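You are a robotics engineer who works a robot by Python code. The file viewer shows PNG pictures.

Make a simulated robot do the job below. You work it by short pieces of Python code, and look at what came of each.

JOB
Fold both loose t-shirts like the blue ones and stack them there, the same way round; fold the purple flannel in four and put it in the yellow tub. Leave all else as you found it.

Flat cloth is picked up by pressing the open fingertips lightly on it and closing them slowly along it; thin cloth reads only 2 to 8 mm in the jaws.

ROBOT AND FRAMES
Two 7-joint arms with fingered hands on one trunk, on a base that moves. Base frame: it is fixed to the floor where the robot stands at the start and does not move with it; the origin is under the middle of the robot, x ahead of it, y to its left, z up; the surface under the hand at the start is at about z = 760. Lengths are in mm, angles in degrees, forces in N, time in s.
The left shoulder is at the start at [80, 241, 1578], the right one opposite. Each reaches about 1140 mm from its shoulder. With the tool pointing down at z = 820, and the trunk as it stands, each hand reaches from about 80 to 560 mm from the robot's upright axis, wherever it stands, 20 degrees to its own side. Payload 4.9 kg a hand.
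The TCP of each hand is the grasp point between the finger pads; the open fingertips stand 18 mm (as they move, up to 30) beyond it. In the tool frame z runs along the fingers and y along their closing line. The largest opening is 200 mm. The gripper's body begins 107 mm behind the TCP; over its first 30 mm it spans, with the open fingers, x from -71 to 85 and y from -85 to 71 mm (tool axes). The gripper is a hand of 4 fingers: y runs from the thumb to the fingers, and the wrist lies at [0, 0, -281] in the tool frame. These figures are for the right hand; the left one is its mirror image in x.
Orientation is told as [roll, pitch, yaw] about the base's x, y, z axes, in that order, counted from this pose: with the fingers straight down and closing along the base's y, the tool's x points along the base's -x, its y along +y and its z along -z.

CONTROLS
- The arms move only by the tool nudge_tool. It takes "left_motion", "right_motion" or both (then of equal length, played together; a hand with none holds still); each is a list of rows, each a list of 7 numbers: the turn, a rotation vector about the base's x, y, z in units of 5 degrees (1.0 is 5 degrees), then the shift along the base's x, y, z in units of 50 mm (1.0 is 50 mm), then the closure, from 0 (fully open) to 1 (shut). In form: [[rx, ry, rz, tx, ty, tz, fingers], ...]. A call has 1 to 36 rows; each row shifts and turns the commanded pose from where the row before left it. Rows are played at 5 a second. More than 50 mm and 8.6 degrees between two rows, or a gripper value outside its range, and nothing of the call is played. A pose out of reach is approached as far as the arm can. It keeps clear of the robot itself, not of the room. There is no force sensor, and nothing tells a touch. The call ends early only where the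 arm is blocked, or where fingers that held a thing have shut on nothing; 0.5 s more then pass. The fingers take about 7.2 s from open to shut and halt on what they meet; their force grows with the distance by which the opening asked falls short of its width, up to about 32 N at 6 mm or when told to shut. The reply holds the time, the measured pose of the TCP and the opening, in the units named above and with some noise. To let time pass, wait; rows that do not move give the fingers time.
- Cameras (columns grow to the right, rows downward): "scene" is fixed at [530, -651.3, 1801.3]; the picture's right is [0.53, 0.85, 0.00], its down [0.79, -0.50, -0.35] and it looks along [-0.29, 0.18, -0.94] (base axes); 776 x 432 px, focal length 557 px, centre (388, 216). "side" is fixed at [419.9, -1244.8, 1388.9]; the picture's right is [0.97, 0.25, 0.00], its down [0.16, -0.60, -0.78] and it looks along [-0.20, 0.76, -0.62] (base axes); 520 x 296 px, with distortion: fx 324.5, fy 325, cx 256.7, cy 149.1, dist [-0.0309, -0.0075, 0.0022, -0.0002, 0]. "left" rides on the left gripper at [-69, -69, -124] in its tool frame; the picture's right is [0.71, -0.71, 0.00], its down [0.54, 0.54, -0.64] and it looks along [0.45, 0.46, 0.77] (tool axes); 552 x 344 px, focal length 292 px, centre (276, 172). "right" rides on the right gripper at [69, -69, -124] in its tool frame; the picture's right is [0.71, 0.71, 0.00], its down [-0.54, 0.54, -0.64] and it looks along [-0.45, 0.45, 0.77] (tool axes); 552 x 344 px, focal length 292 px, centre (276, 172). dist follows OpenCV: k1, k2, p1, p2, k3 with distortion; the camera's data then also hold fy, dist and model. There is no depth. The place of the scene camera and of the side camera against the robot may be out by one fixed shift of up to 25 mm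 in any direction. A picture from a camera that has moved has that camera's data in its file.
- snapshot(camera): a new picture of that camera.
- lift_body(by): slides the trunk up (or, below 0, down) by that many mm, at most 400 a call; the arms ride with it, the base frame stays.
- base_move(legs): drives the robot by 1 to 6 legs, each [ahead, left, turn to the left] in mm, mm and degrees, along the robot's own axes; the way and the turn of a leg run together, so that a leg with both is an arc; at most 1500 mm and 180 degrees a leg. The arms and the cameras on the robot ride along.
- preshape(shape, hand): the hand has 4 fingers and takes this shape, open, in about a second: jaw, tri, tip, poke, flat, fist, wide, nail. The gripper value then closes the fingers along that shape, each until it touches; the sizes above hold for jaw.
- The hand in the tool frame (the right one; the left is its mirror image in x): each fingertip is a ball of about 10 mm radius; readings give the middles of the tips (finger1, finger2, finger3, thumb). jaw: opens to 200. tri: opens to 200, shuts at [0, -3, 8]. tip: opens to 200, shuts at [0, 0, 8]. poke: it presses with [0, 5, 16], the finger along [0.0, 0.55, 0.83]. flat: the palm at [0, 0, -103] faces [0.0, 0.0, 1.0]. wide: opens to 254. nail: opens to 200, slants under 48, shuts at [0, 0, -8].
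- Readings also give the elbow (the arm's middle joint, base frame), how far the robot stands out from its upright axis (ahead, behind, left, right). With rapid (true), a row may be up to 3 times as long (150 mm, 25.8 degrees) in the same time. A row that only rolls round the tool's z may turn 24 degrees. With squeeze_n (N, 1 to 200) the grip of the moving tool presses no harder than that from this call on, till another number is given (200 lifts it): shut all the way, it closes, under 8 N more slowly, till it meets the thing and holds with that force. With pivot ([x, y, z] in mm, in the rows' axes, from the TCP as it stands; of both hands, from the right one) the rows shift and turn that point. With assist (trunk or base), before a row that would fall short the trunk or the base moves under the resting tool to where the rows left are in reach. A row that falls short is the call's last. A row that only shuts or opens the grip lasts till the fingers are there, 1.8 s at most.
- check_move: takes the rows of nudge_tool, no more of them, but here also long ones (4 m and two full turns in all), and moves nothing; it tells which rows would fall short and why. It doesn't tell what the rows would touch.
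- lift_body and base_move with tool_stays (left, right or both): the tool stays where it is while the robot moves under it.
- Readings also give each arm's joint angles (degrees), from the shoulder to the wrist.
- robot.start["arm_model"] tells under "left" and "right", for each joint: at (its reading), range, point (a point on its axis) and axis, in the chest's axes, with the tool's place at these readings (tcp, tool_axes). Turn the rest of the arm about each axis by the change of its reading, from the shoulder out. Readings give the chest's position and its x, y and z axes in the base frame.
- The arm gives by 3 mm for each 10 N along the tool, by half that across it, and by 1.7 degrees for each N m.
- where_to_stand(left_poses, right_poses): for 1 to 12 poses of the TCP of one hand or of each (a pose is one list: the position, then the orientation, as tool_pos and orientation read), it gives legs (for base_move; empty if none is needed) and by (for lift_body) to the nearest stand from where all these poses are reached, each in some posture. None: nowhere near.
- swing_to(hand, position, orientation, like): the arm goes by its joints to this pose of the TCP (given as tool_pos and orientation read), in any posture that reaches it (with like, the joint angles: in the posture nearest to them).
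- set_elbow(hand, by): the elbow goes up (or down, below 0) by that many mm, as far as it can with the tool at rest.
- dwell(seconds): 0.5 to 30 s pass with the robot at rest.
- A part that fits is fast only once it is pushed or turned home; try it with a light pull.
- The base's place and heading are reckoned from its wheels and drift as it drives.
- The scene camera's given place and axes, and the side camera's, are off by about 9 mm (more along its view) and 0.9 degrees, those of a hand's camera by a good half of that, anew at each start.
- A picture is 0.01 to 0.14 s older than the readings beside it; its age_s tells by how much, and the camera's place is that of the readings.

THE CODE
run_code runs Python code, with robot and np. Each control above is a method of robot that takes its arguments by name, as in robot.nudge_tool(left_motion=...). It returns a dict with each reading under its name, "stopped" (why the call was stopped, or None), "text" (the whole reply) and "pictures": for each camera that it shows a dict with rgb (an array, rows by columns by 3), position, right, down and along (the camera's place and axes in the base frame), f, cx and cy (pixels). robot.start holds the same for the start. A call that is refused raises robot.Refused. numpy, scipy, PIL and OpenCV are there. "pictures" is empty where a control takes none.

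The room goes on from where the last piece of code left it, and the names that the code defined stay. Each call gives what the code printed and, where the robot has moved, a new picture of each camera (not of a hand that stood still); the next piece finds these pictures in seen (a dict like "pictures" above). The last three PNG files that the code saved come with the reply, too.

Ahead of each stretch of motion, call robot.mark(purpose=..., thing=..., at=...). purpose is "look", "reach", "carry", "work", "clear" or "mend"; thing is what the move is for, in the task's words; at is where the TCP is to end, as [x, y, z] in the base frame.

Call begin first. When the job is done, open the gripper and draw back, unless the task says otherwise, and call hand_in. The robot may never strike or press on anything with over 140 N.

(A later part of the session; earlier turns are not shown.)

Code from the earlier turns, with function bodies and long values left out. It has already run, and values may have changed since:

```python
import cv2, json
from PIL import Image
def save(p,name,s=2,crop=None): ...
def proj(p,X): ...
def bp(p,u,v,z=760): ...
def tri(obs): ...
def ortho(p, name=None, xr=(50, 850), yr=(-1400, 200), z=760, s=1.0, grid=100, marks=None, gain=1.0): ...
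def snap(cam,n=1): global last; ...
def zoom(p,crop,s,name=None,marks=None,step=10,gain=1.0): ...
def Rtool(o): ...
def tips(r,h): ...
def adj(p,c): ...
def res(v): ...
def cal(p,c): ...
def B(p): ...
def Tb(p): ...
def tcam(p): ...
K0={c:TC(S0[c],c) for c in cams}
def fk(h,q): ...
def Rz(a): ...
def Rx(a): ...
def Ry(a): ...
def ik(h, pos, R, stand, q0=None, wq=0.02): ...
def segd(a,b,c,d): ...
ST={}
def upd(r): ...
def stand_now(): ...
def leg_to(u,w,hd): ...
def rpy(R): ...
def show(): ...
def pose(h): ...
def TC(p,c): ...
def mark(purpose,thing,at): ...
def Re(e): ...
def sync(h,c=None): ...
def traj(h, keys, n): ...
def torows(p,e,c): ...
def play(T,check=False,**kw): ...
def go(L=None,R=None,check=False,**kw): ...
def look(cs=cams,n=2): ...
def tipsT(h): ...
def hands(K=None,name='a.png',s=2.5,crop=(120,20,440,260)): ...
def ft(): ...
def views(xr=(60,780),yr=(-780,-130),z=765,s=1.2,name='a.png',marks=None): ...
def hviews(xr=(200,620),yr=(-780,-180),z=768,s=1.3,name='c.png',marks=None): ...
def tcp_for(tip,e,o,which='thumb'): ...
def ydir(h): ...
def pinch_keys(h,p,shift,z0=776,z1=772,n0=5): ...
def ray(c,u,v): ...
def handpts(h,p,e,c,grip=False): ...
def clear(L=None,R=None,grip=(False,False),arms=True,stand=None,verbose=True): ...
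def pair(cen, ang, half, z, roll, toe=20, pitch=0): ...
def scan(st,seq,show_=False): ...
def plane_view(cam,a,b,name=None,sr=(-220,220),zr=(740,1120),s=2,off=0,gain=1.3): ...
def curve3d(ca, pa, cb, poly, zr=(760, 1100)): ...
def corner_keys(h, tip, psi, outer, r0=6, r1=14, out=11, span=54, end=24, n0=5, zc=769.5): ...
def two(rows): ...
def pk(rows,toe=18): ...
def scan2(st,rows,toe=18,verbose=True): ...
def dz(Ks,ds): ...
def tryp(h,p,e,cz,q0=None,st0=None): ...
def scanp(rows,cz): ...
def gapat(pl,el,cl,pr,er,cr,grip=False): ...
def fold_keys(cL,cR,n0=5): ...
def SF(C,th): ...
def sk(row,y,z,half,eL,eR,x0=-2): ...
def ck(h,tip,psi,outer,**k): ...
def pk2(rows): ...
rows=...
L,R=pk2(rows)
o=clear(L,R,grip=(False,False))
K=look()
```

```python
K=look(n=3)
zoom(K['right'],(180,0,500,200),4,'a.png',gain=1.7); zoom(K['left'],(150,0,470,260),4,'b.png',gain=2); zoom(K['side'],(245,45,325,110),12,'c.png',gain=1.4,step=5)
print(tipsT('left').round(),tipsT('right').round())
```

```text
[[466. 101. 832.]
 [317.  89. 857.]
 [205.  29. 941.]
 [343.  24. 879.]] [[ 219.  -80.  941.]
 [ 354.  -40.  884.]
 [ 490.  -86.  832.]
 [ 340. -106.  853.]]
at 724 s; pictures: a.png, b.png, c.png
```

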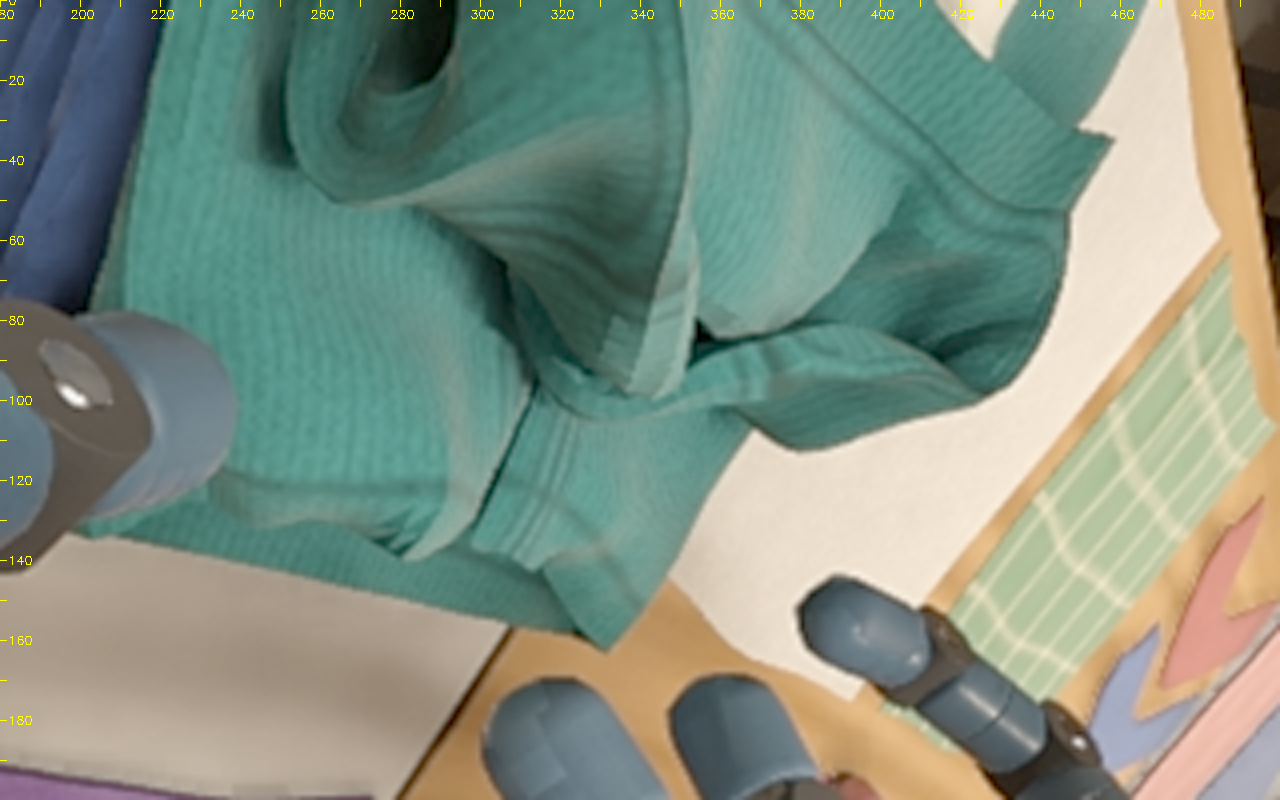

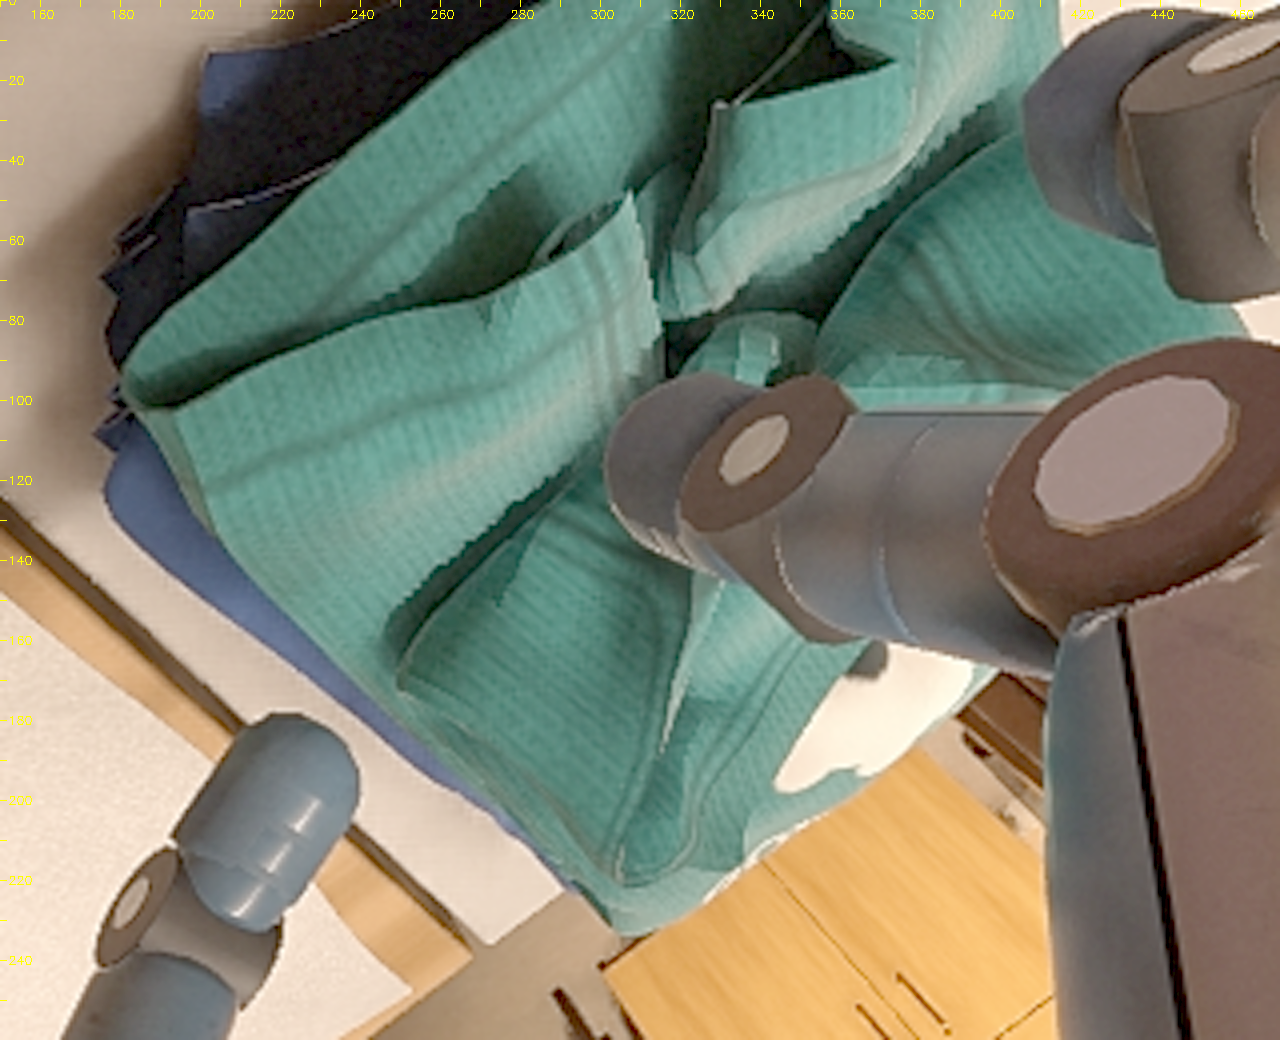

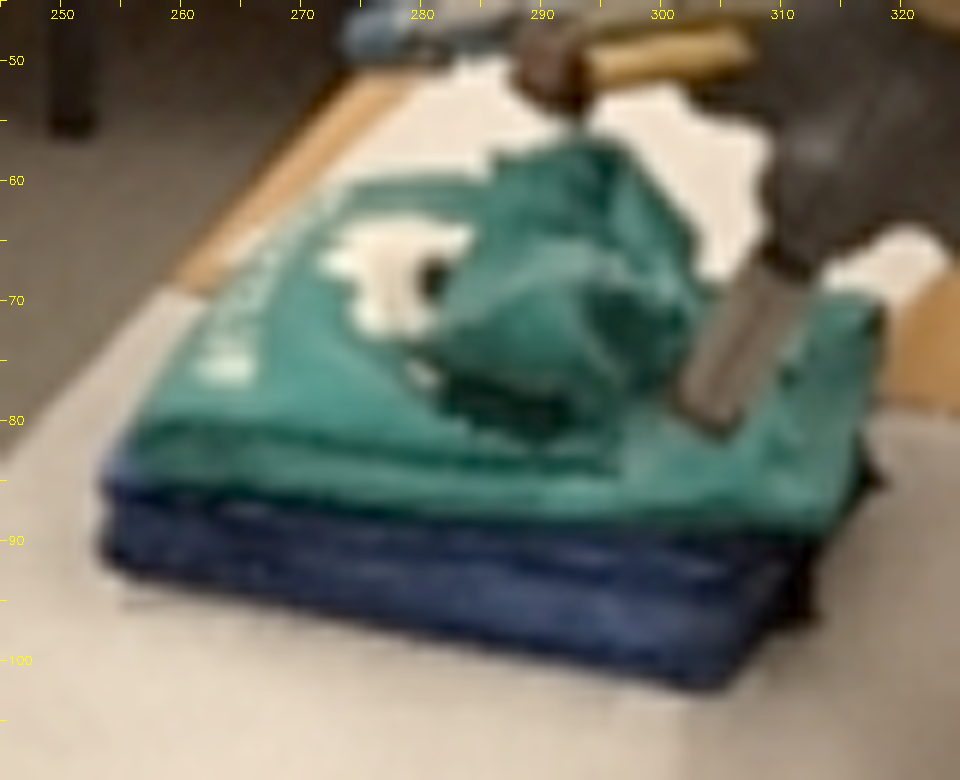

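```python
zoom(K['scene'],(530,40,660,150),8,'a.png',gain=1.6,step=5)
print('left collar tip',tri([(K['right'],458,35),(K['side'],286,58),(K['scene'],607,76)]))
print('gear centre',tri([(K['side'],281,68),(K['left'],367,165)]))
print('gear left pt',tri([(K['side'],284,64),(K['left'],344,197),(K['scene'],592,81)]))
print('hem corner L',tri([(K['right'],332,162),(K['left'],181,94),(K['side'],318,70)]))
print('R bend',tri([(K['right'],262,49),(K['side'],296,83)]))
print('R sleeve top',tri([(K['right'],345,99),(K['left'],352,96)]))
for w in (-100,-80,-60,-40,-20):
    c=K['side']; d=ray(c,280.5,75); t=(w-c['position'][1])/d[1]; print(w,(c['position']+t*d).round())
```

```text
left collar tip (array([222.5,  38.3, 861.1]), [4.653691068834697, 2.593065896926463, 5.901969307346766])
gear centre (array([217.7, -18. , 840. ]), [1.851214817277319, 1.8512148172773526])
gear left pt (array([218.9,  16. , 847.3]), [5.1137250894565875, 6.681339167019998, 2.0176870456261673])
hem corner L (array([354.6,  74.1, 813. ]), [2.718401765470845, 5.747570719538423, 4.157101478415238])
R bend (array([301. , -69.2, 811.5]), [2.6495316486293494, 2.6495316486293987])
R sleeve top (array([303.2, -15.1, 846.5]), [3.8001461790969673, 3.800146179096881])
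-100 [ 244. -100.  848.]
-80 [237. -80. 838.]
-60 [231. -60. 828.]
-40 [225. -40. 819.]
-20 [218. -20. 809.]
at 724 s; pictures: a.png
```

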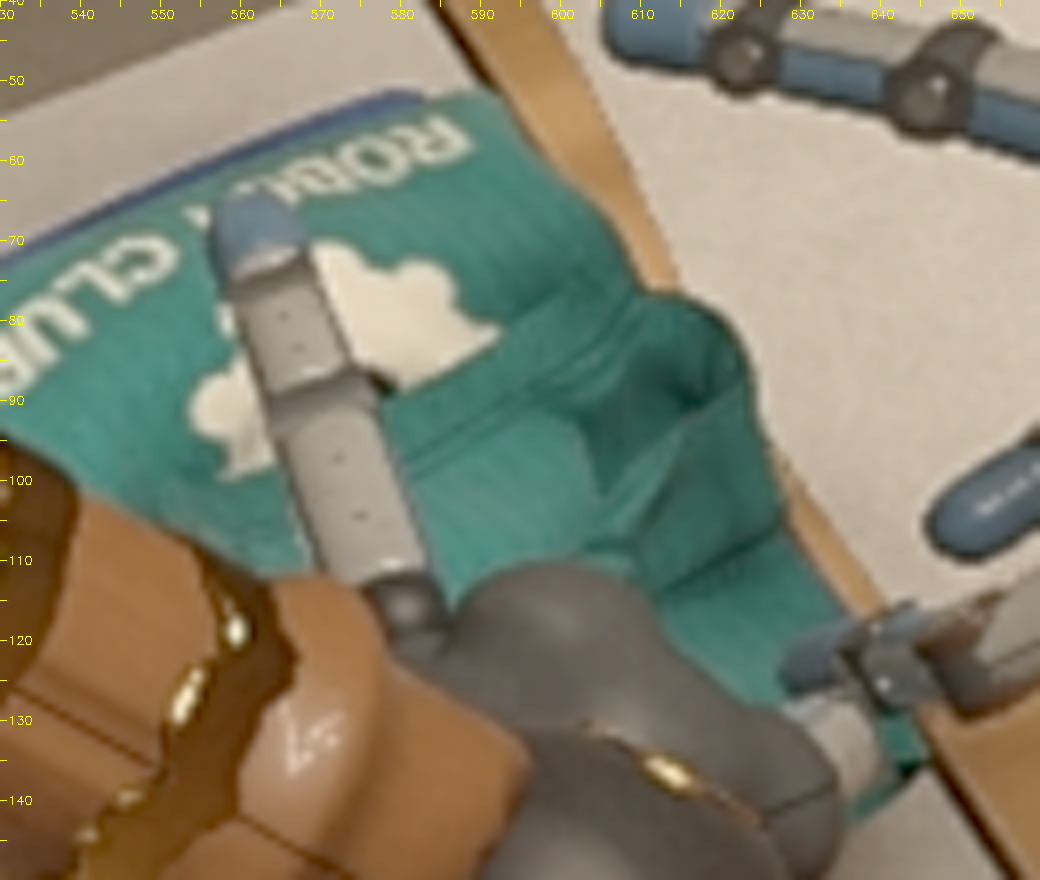

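```python
FL=np.array(ST['left_fingertips']); FR=np.array(ST['right_fingertips']); print(FL,FR)
def spk(h,row,tip,e,c=None):
    f=FL[2] if h=='left' else FR[0]
    return (row,np.array(tip,float)-Re(e)@f,e,c)
path=[(5,198,880,-12),(8,200,848,-24),(12,255,847,-24),(16,325,847,-20),(19,385,850,-12)]
L=[spk('left',r,(u,25+ (u-200)*0.04,z),(-16,p,12),0.8) for r,u,z,p in path]
R=[spk('right',r,(u+6,-58+(u-200)*0.04,z-3),(22,p,-8),0.8) for r,u,z,p in path]
for k in L+R: print(k)
o=clear(L,R); go(L,R,check=True);
```

```text
[[-146.     0.   -12.6]
 [  -0.3   36.6    7.5]
 [ 145.9    0.   -13.9]
 [   0.3  -36.9    8.1]] [[ 145.5   -0.8  -13.6]
 [   0.    36.2    7.9]
 [-146.5   -0.6  -13.8]
 [   0.2  -38.2    7.5]]
(5, array([341.1,  51.4, 897.3]), (-16, -12, 12), 0.8)
(8, array([336.5,  50.1, 895.1]), (-16, -24, 12), 0.8)
(12, array([391.5,  52.3, 894.1]), (-16, -24, 12), 0.8)
(16, array([464.4,  55.7, 884.3]), (-16, -20, 12), 0.8)
(19, array([528.1,  58.9, 867.3]), (-16, -12, 12), 0.8)
(5, array([348.3, -72.5, 895.2]), (22, -12, -8), 0.8)
(8, array([343.4, -71.4, 892.9]), (22, -24, -8), 0.8)
(12, array([398.4, -69.2, 891.9]), (22, -24, -8), 0.8)
(16, array([471.4, -66.8, 882.2]), (22, -20, -8), 0.8)
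(19, array([535.3, -65. , 865.2]), (22, -12, -8), 0.8)
gap [23 23 17 10  3  0 -3 -6 -7 -8 -8 -8 -7 -7 -7 -6 -5 -3 -1  0]
zmin 820.0 819.0
ikerr 0.0 12.8 L j6 -97.0 -51.0 j7 71.0 90.0 R j6 -62.0 -31.0 j7 -53.0 -9.0
left max step mm/deg 27.4 9.0 rows 19
right max step mm/deg 27.4 9.2 rows 19
right hand would fall short: row 19 (row 19: the arm is stretched; short by 13.0 mm and 2.0 degrees; the last pose is in reach with the trunk moved by -150.0 mm; with assist the robot looks for a place from which the rows are in reach)
left fingertips at the last pose, as now bent (base frame): [[670.0, -3.0, 910.0], [532.0, 16.0, 850.0], [385.0, -25.0, 849.0], [533.0, -55.0, 869.0]]
right fingertips at the last pose, as now bent (base frame): [[380.0, -106.0, 847.0], [530.0, -105.0, 871.0], [655.0, -184.0, 907.0], [517.0, -173.0, 844.0]]
at 724 s; pictures: scene, side
```

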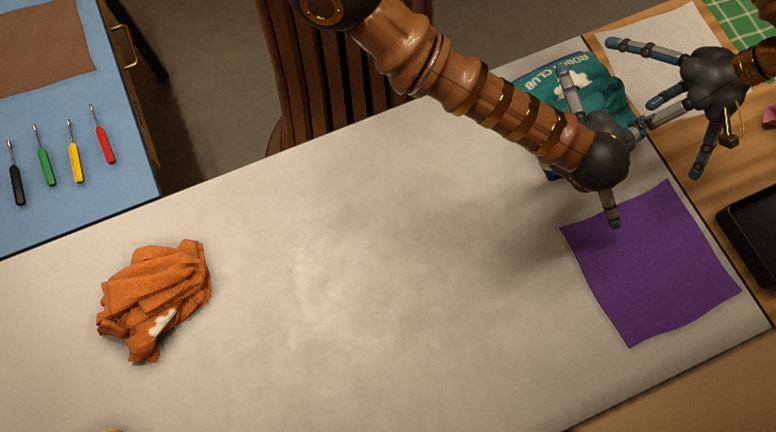

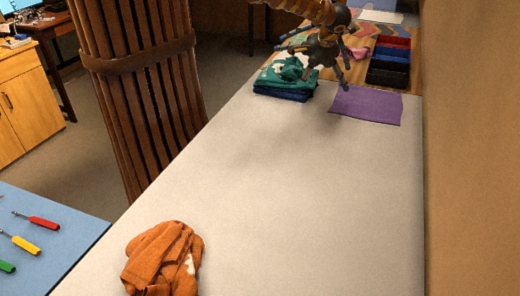

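```python
path=[(6,198,880,-12),(9,200,848,-24),(13,255,847,-24),(17,325,847,-24),(20,378,850,-26)]
L=[spk('left',r,(u,27+ (u-200)*0.04,z),(-16,p,18),0.86) for r,u,z,p in path]
R=[spk('right',r,(u+6,-58+(u-200)*0.04,z-3),(24,p,-11),0.86) for r,u,z,p in path]
o=clear(L,R)
if o[:,1].min()>5 and o[:,4:6].max()<2:
    mark('work','green t-shirt',L[-1][1]); r=go(L,R)
    K=look(); zoom(K['side'],(240,30,380,130),7,'c.png',gain=1.4); zoom(K['scene'],(480,20,700,220),4.5,'a.png',gain=1.4)
```

```text
gap [23 27 30 32 33 33 34 30 26 23 23 23 23 23 23 24 24 23 23 22 22]
zmin 820.0 819.0
ikerr 0.0 0.0 L j6 -97.0 -50.0 j7 75.0 90.0 R j6 -62.0 -41.0 j7 -53.0 -7.0
left max step mm/deg 21.2 7.6 rows 20
right max step mm/deg 21.2 7.9 rows 20
left err [-1.2  0.4 -0.9]
right err [-0.2 -0.6 -0.9]
left T [508.2  73.2 901. ] rpy [-16.  -25.7  17.8] w 28.0 q [-23. -20.  60.  94.  38. -60.  76.] elb [  -1.  -58. 1234.]
right T [518.6 -71.3 899. ] rpy [ 24.  -25.5 -11. ] w 27.2 q [-45.  31. -36.  46.  -0. -42. -16.] elb [ 168. -485. 1293.]
t 728.8 stand [ -54.3 -382.2  -14.9 1660.2] stopped None
at 729 s; pictures: scene, right, left, side, c.png, a.png
```

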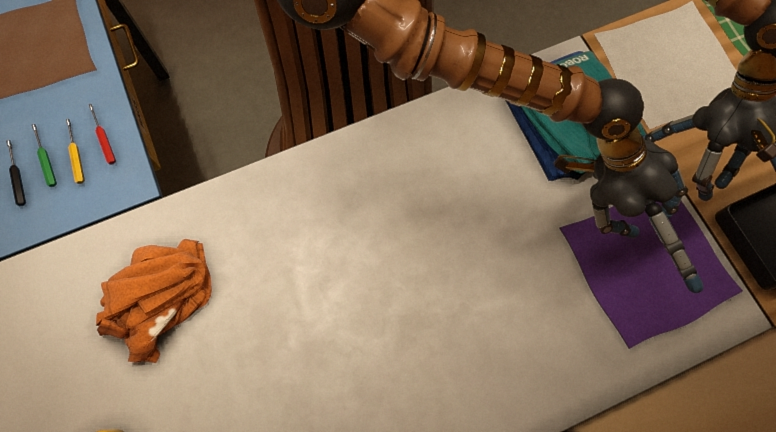

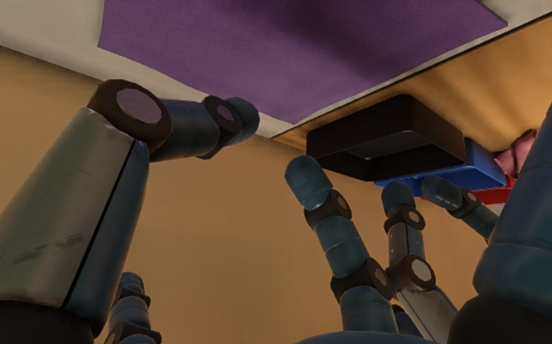

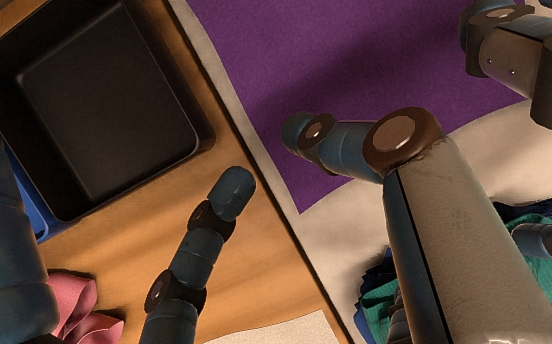

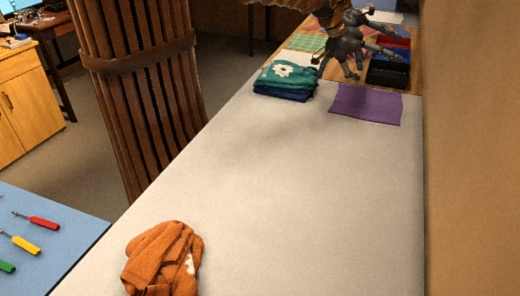

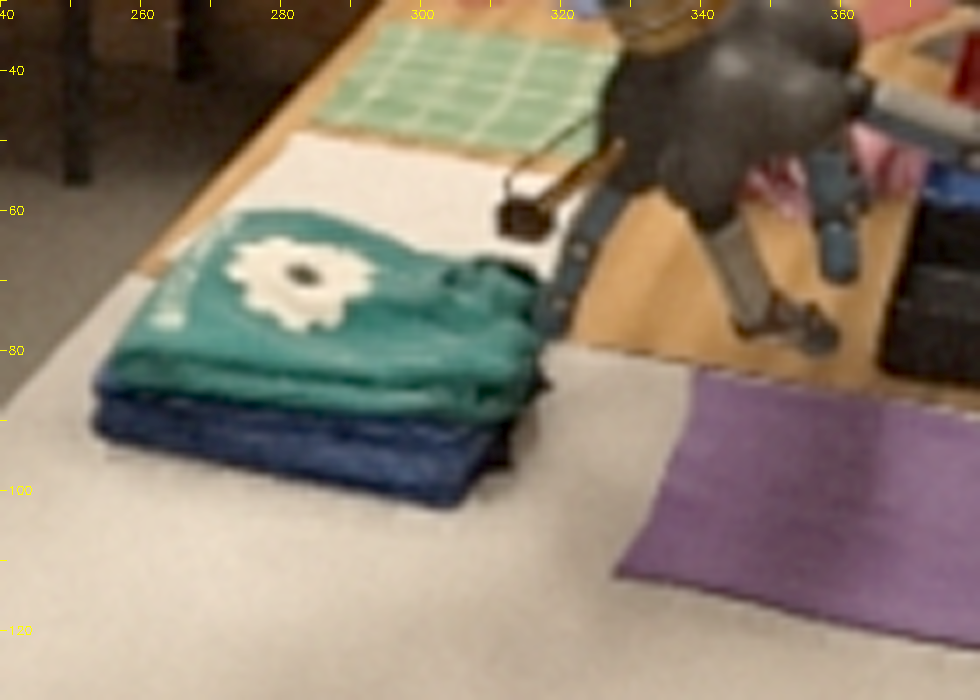

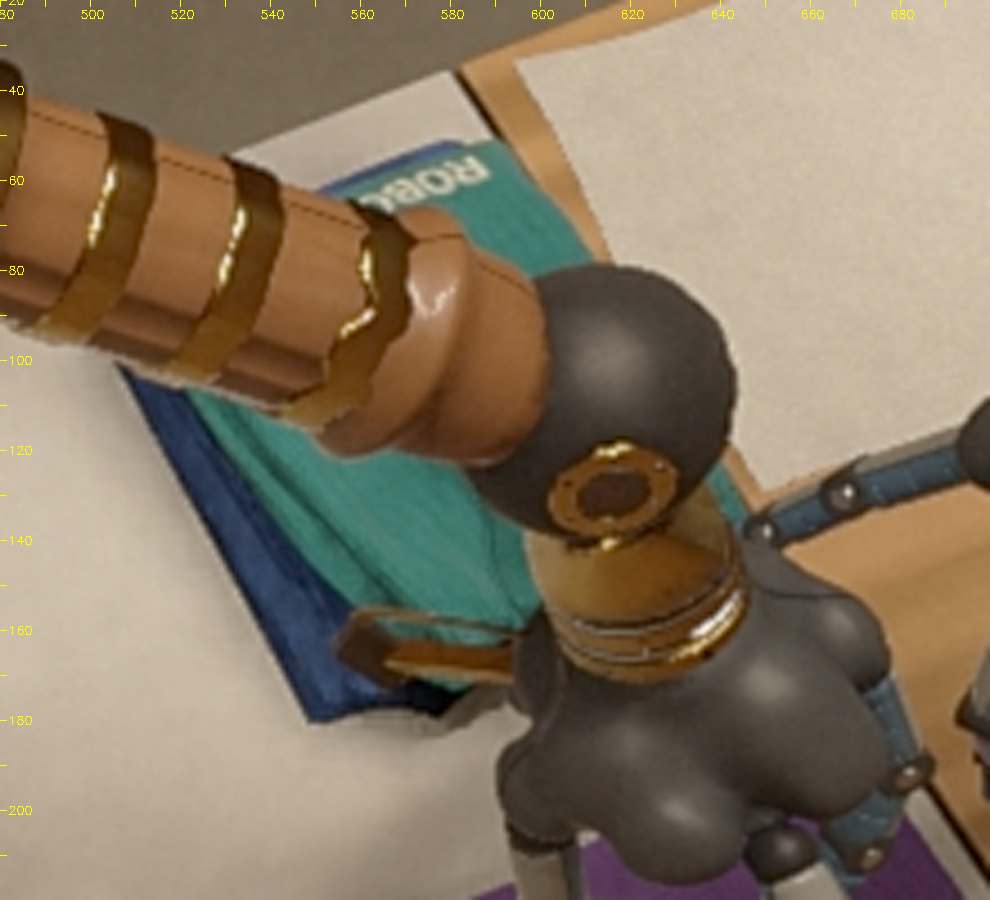

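```python
K=look(['scene','side'],n=6)
ortho(K['scene'],'a.png',xr=(140,420),yr=(-1060,-760),z=785,s=3.6,grid=50,gain=1.25)
zoom(K['side'],(105,205,225,296),9,'b.png',gain=1.3)
zoom(K['scene'],(85,228,225,372),7.5,'c.png',gain=1.3)
```

```text
at 729 s; pictures: a.png, b.png, c.png
```

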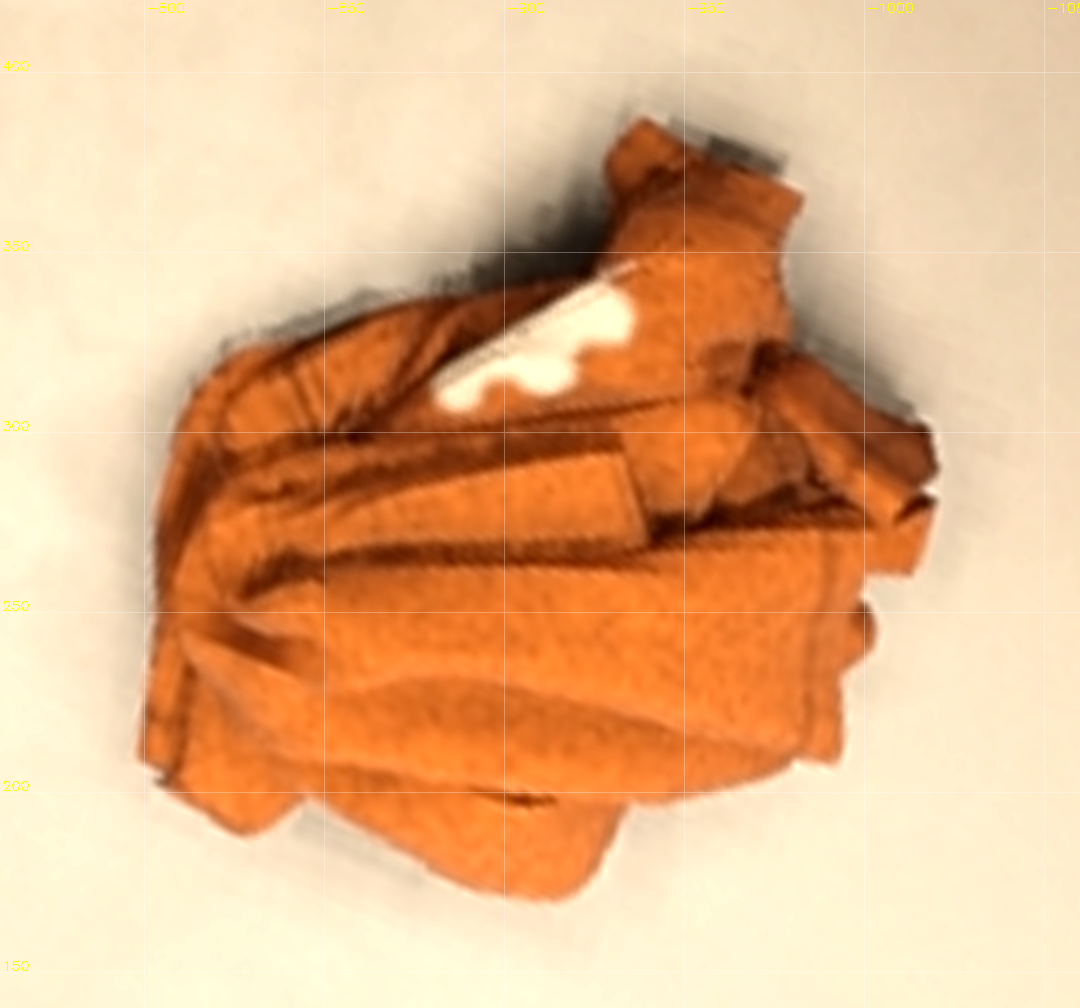

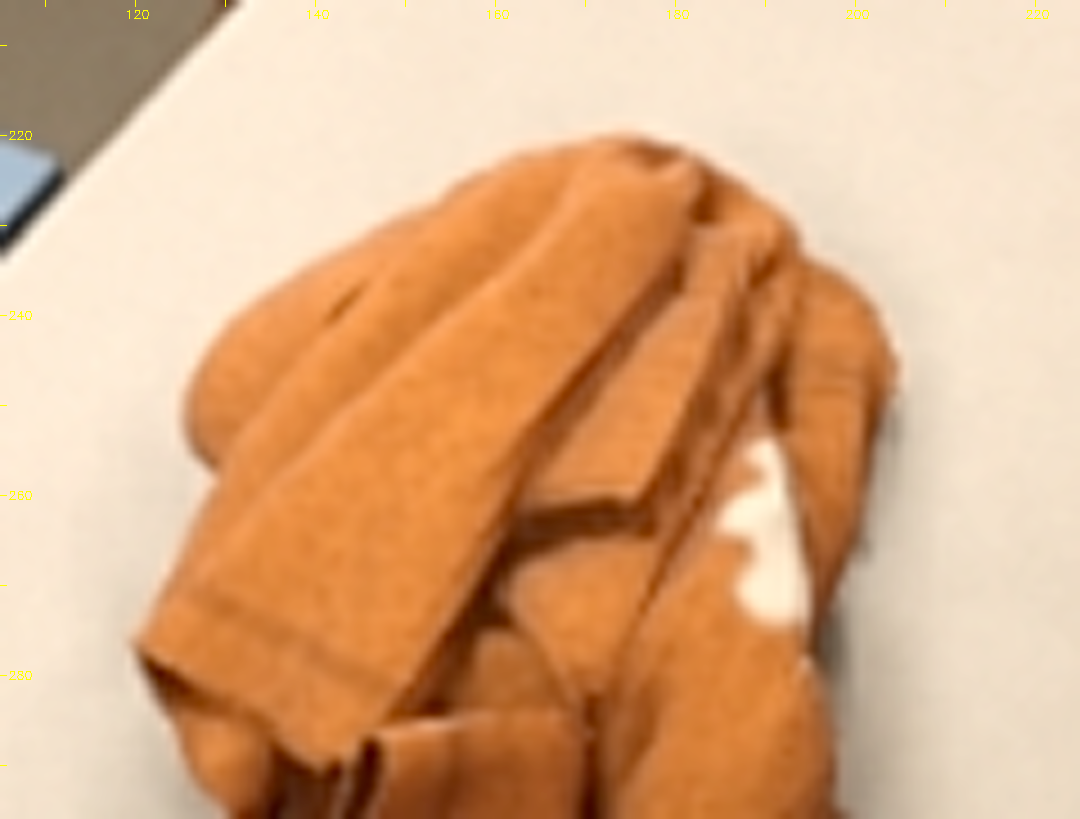

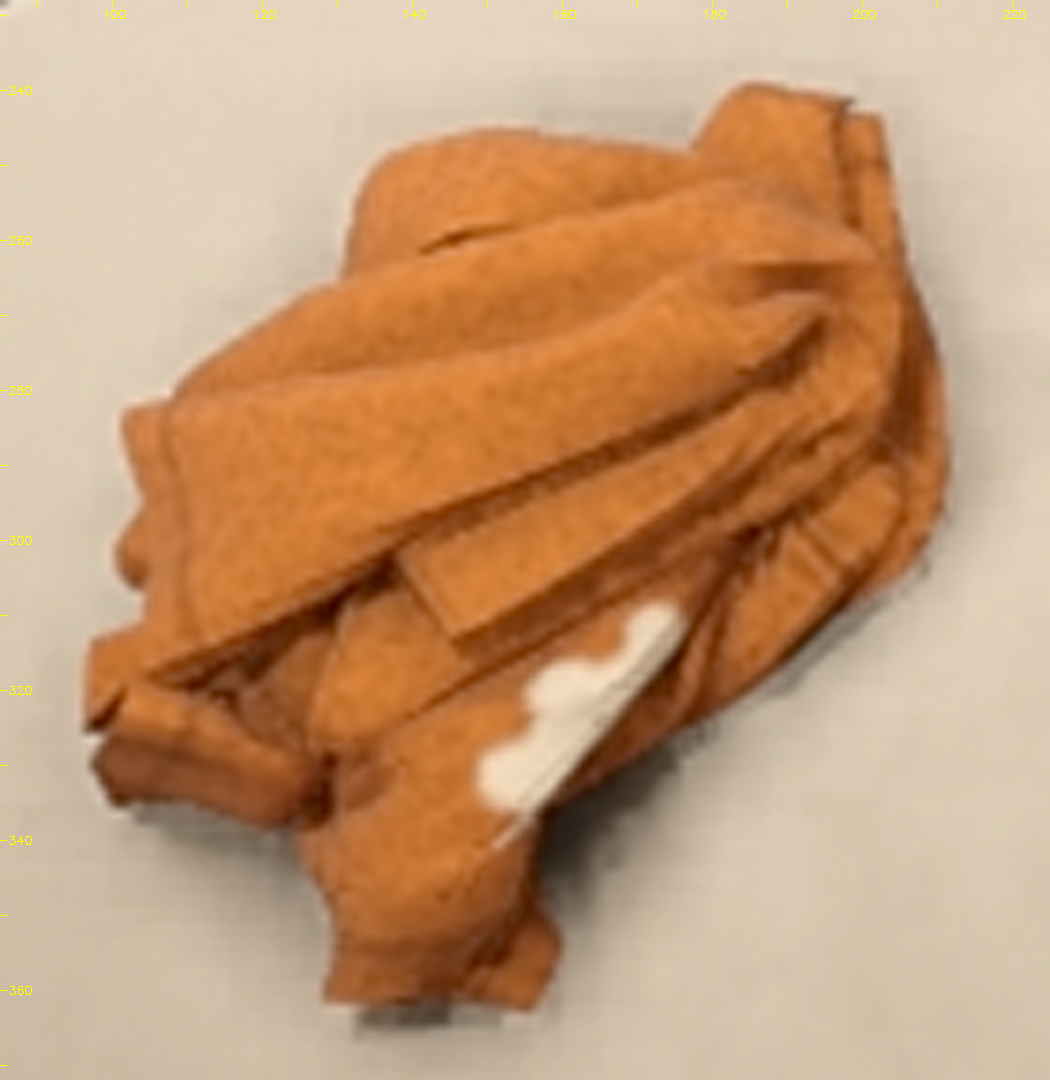

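```python
R=[(4,(505,-150,930),(18,-12,-14),0.84),(14,(370,-590,945),(8,0,-20),0.83),(25,(232,-975,905),(4,0,-20),0.83)]
L=[(5,(500,50,935),(-12,-10,0),0.84),(15,(470,-200,940),(-6,0,-55),0.83),(25,(450,-470,925),(-4,0,-110),0.83)]
o=clear(L,R); print(o[:,6].round(),o[:,7].round())
if o[:,1].min()>5 and o[:,4:6].max()<2:
    mark('reach','orange t-shirt',R[-1][1]); r=go(L,R)
    K=look(n=3); zoom(K['right'],(60,0,500,300),3,'a.png',gain=1.3); ortho(K['scene'],'b.png',xr=(80,420),yr=(-180,140),z=820,s=3,grid=50,gain=1.3);zoom(K['side'],(240,40,340,120),9,'c.png',gain=1.4)
```

```text
gap [ 22  27  42  62  81 103 128 153 178 195 207 219 229 238 246 258 274 290 303 305 307 309 313 307 295 291]
zmin 836.0 834.0
ikerr 0.0 0.0 L j6 -99.0 -60.0 j7 9.0 75.0 R j6 -96.0 -41.0 j7 -123.0 -15.0
[-60. -63. -69. -76. -81. -84. -86. -87. -89. -90. -91. -92. -93. -94. -95. -95. -95. -96. -96. -97. -97. -98. -99. -98. -97. -97.] [75. 75. 74. 74. 74. 73. 72. 71. 70. 69. 68. 67. 67. 65. 64. 62. 60. 57. 53. 49. 44. 35. 18. 13. 10.  9.]
left max step mm/deg 36.1 7.3 rows 25
right max step mm/deg 52.7 5.3 rows 25
Traceback (most recent call last):
  File "code239", line 5, in <module>
    mark('reach','orange t-shirt',R[-1][1]); r=go(L,R)
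                                               ~~^^^^^
  File "code9", line 50, in go
    return play({h:traj(h,k,n) for h,k in K.items()},check,**kw)
  File "code9", line 40, in play
    r=upd(robot.nudge_tool(**a,**kw))
          ~~~~~~~~~~~~~~~~^^^^^^^^^^
Refused: row 9 steps farther than a row can; nothing moved
at 729 s; pictures: scene, side
```

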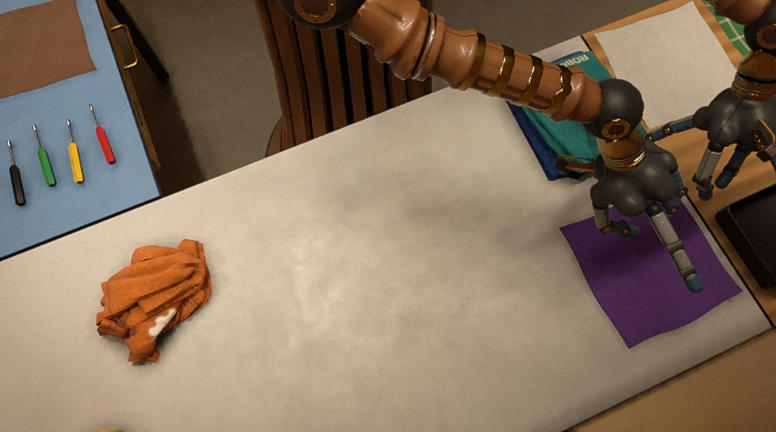

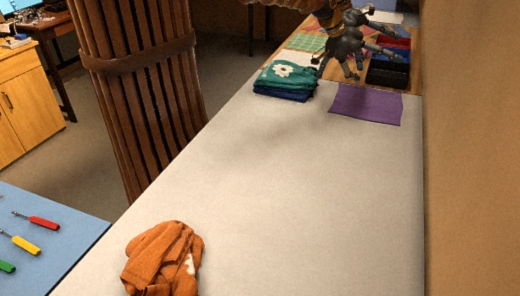

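```python
R=[(4,(505,-150,930),(18,-12,-14),0.84),(16,(370,-590,945),(8,0,-20),0.83),(28,(232,-975,905),(4,0,-20),0.83)]
L=[(5,(500,50,935),(-12,-10,0),0.84),(17,(470,-200,940),(-6,0,-55),0.83),(28,(450,-450,925),(-4,0,-110),0.83)]
o=clear(L,R)
if o[:,1].min()>5 and o[:,4:6].max()<2:
    mark('reach','orange t-shirt',R[-1][1]); r=go(L,R)
    K=look(n=3); zoom(K['right'],(60,0,500,300),3,'a.png',gain=1.3); ortho(K['scene'],'b.png',xr=(80,420),yr=(-180,140),z=820,s=3,grid=50,gain=1.3);zoom(K['side'],(240,40,340,120),9,'c.png',gain=1.4)
```

```text
gap [ 22  27  43  62  81 100 120 140 160 178 188 198 207 216 225 233 241 253 269 285 301 307 312 317 322 328 325 313 309]
zmin 836.0 834.0
ikerr 0.0 0.0 L j6 -99.0 -60.0 j7 9.0 75.0 R j6 -96.0 -41.0 j7 -123.0 -15.0
left max step mm/deg 30.4 6.7 rows 28
right max step mm/deg 45.6 5.3 rows 28
left err [-1.1 -0.2 -0.7]
right err [-0.4 -0.2 -0.3]
left T [ 448.9 -450.2  924.3] rpy [  -4.1   -0.1 -109.6] w 32.8 q [-84.   7.  68.  91.  -6. -98.  11.] elb [ 110. -246. 1218.]
right T [ 231.6 -975.2  904.7] rpy [  3.9   0.3 -20.2] w 32.0 q [  18.   -1.   21.   93.    4.  -94. -123.] elb [ -22. -665. 1212.]
t 735.6 stand [ -54.3 -382.2  -14.9 1659.9] stopped None
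at 736 s; pictures: scene, right, left, side, a.png, b.png, c.png
```

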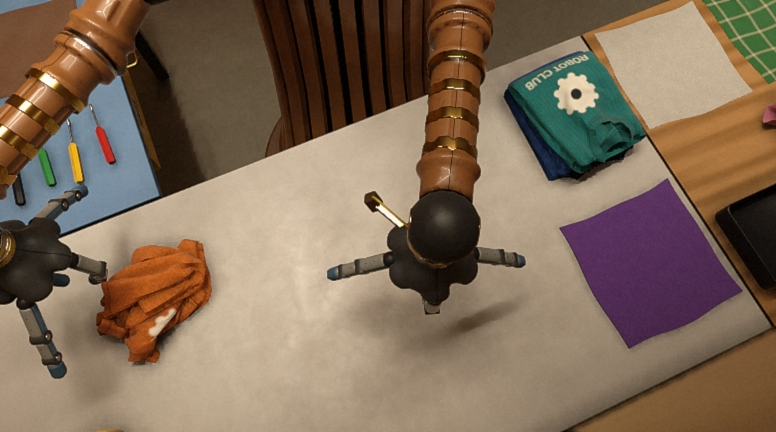

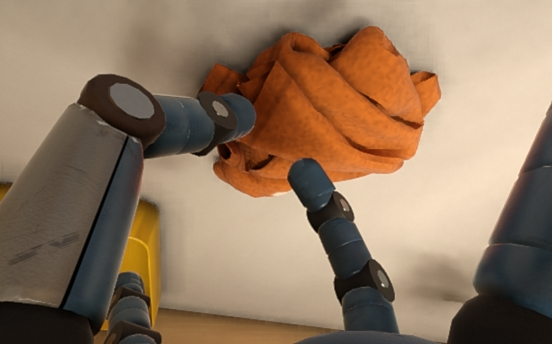

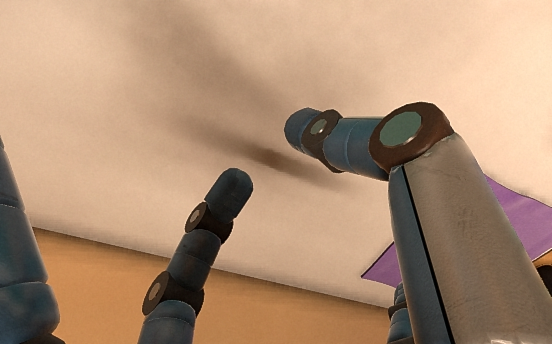

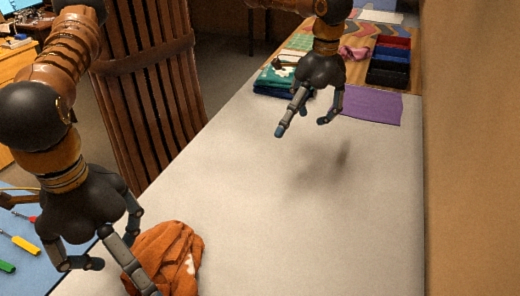

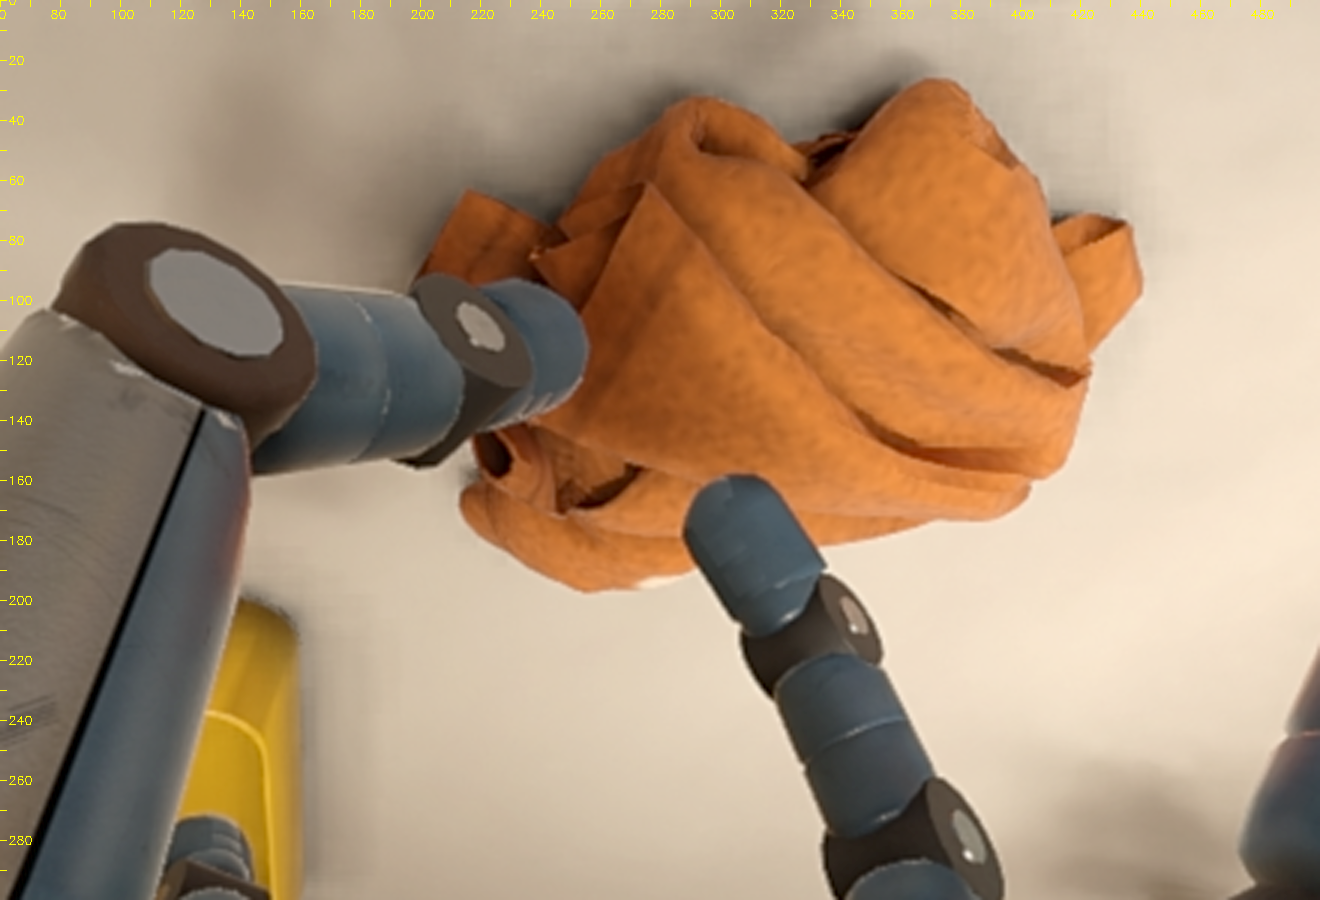

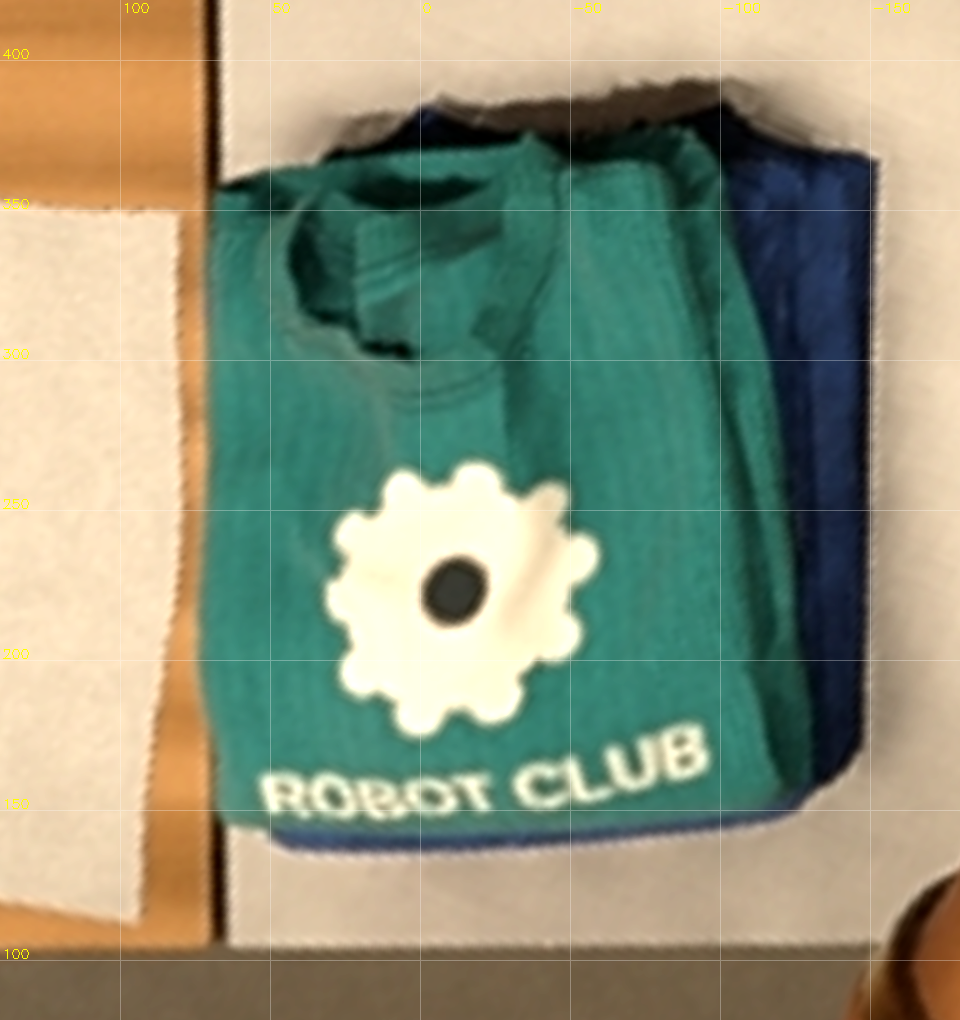

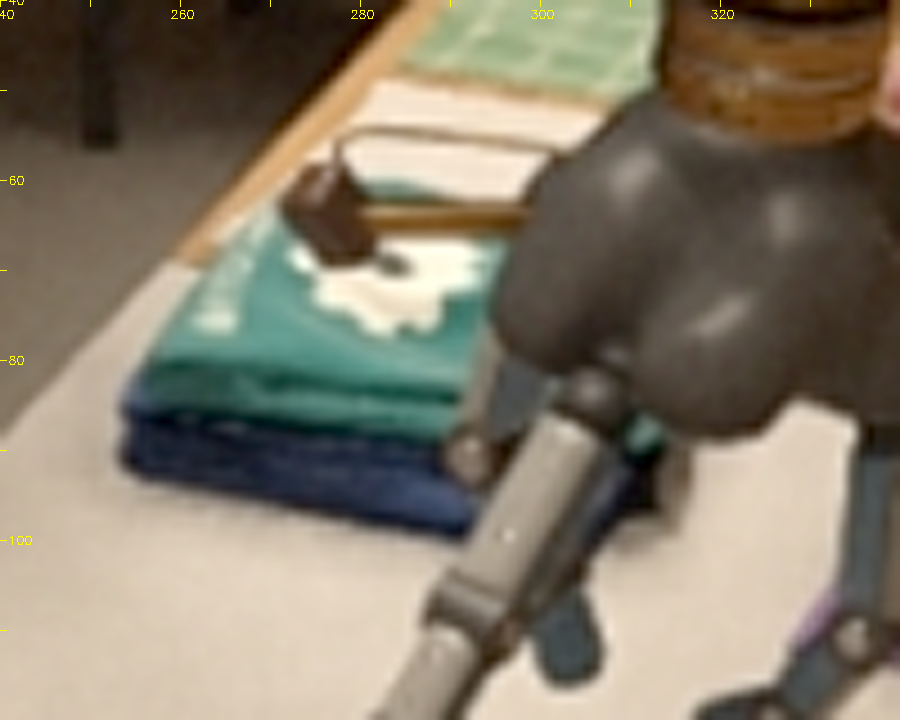

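```python
KO=look(n=6)
im=zoom(KO['right'],(195,25,365,165),8,None,gain=1.0)
g=cv2.cvtColor(im,cv2.COLOR_RGB2LAB); cl=cv2.createCLAHE(clipLimit=4,tileGridSize=(4,4)); g[...,0]=cl.apply(g[...,0]); Image.fromarray(cv2.cvtColor(g,cv2.COLOR_LAB2RGB)).save('a.png')
print(tri([(KO['right'],276,61),(KO['scene'],101.5,283)]))
print(tri([(KO['right'],215,63),(KO['scene'],97,314)]))
print(tri([(KO['right'],238,85),(KO['scene'],104,308)]))
for z in (770,790,810): print(z,bp(KO['right'],276,61,z).round(),bp(KO['right'],238,85,z).round(),bp(KO['right'],215,63,z).round(),bp(KO['right'],292,35,z).round())
```

```text
(array([ 217. , -978.1,  812.5]), [3.9889692984723384, 3.9889692984726426])
(array([  254.1, -1016.7,   769.3]), [3.811719244790778, 3.811719244790862])
(array([ 255.6, -993.9,  790. ]), [3.7155639822196367, 3.7155639822194915])
770 [ 229. -966.  770.] [ 263. -988.  770.] [  252. -1013.   770.] [ 204. -963.  770.]
790 [ 222. -970.  790.] [ 253. -991.  790.] [  243. -1014.   790.] [ 199. -967.  790.]
810 [ 215. -975.  810.] [ 244. -993.  810.] [  235. -1015.   810.] [ 194. -972.  810.]
at 736 s; pictures: a.png
```

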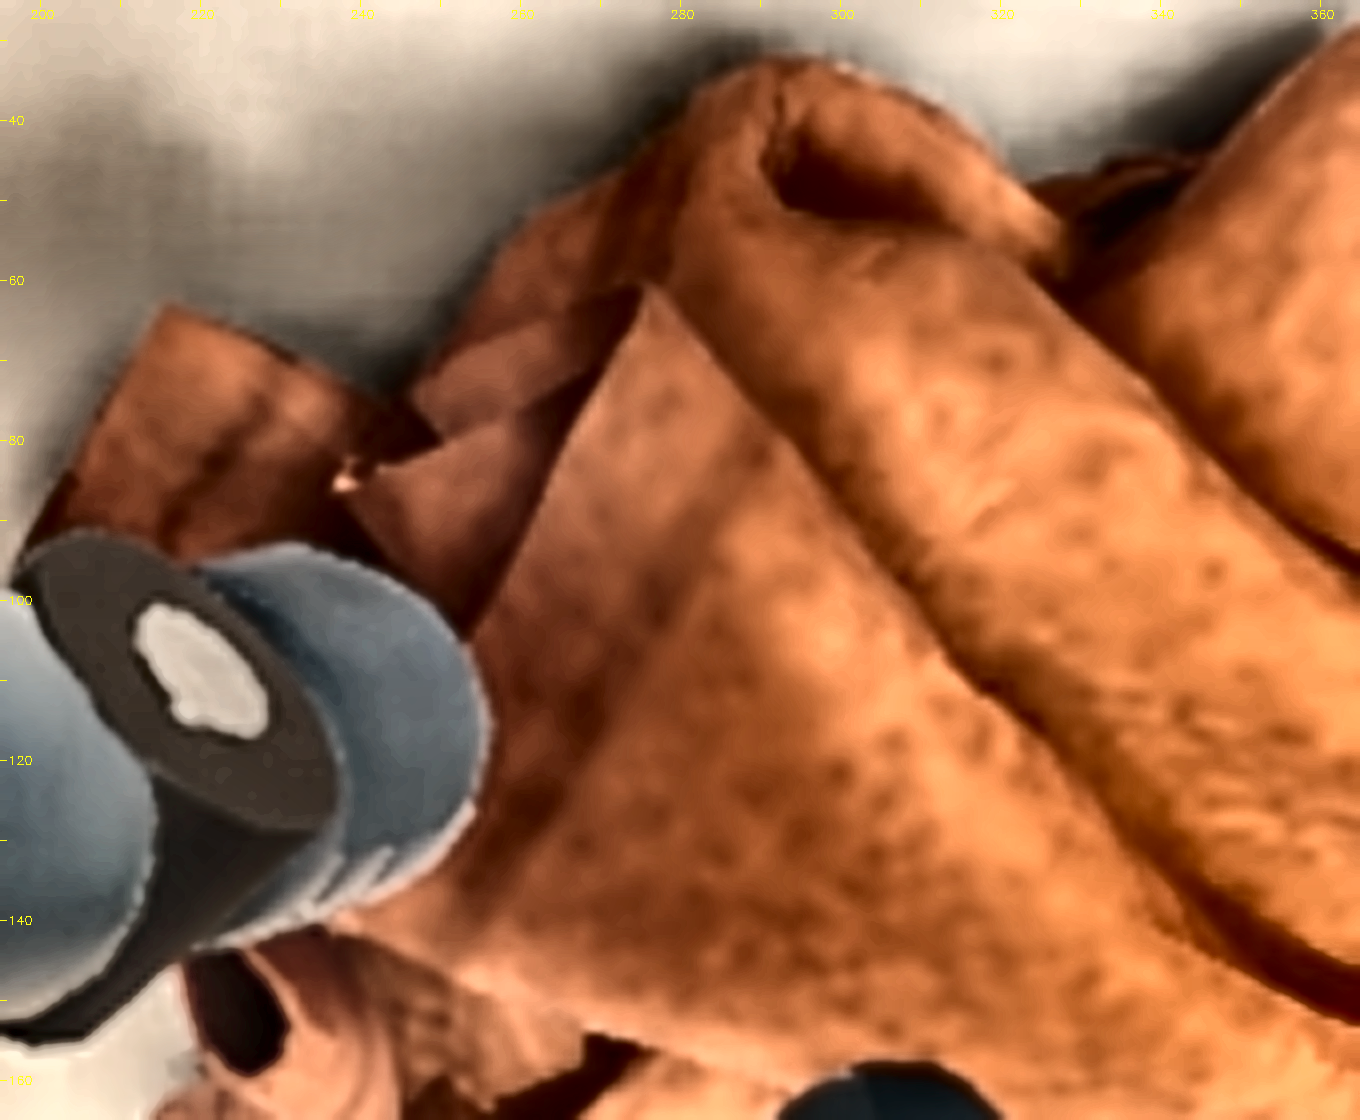

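```python
print(tri([(KO['right'],276,61),(KO['scene'],101.5,283),(K0['side'],120,277)]))
print('stitch@edge',tri([(KO['right'],290,79),(KO['scene'],108,282),(K0['side'],126,271)]))
print('far hem',tri([(KO['scene'],104,311),(K0['side'],143,290)]))
print('far stitch',tri([(KO['right'],246,143),(KO['scene'],112,313),(K0['side'],149,282)]))
print('roll',tri([(KO['right'],292,36),(K0['side'],129,280)]))
mk=[proj(KO['right'],np.array(p,float)) for p in [(217,-978,812),(240,-955,815),(240,-955,825),(209,-987,800),(209,-987,790)]]
print(np.round(mk))
zoom(K0['side'],(105,205,225,296),9,'b.png',gain=1.0,marks=[proj(K0['side'],np.array(p,float)) for p in [(217,-978,812),(240,-955,815),(240,-955,825),(200,-965,790)]])
zoom(KO['scene'],(85,228,225,372),7.5,'c.png',gain=1.3);
```

```text
(array([ 217.8, -977.5,  811.5]), [4.043738775525472, 4.209655030831411, 1.7827946313026206])
stitch@edge (array([ 223.5, -964.2,  817.3]), [4.282056775720509, 3.908795016202274, 1.8039647477248895])
far hem (array([ 277.5, -984.7,  820.3]), [3.8786235582782673, 3.878623558278145])
far stitch (array([ 284.2, -970.8,  824.9]), [1.2293002854232167, 1.379321189440884, 1.9459344728833292])
roll (array([ 207.5, -957.9,  759.3]), [2.223189853727874, 2.223189853727736])
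[[271.  62.]
 [285. 102.]
 [286. 108.]
 [263.  41.]
 [263.  37.]]
at 736 s; pictures: b.png, c.png
```

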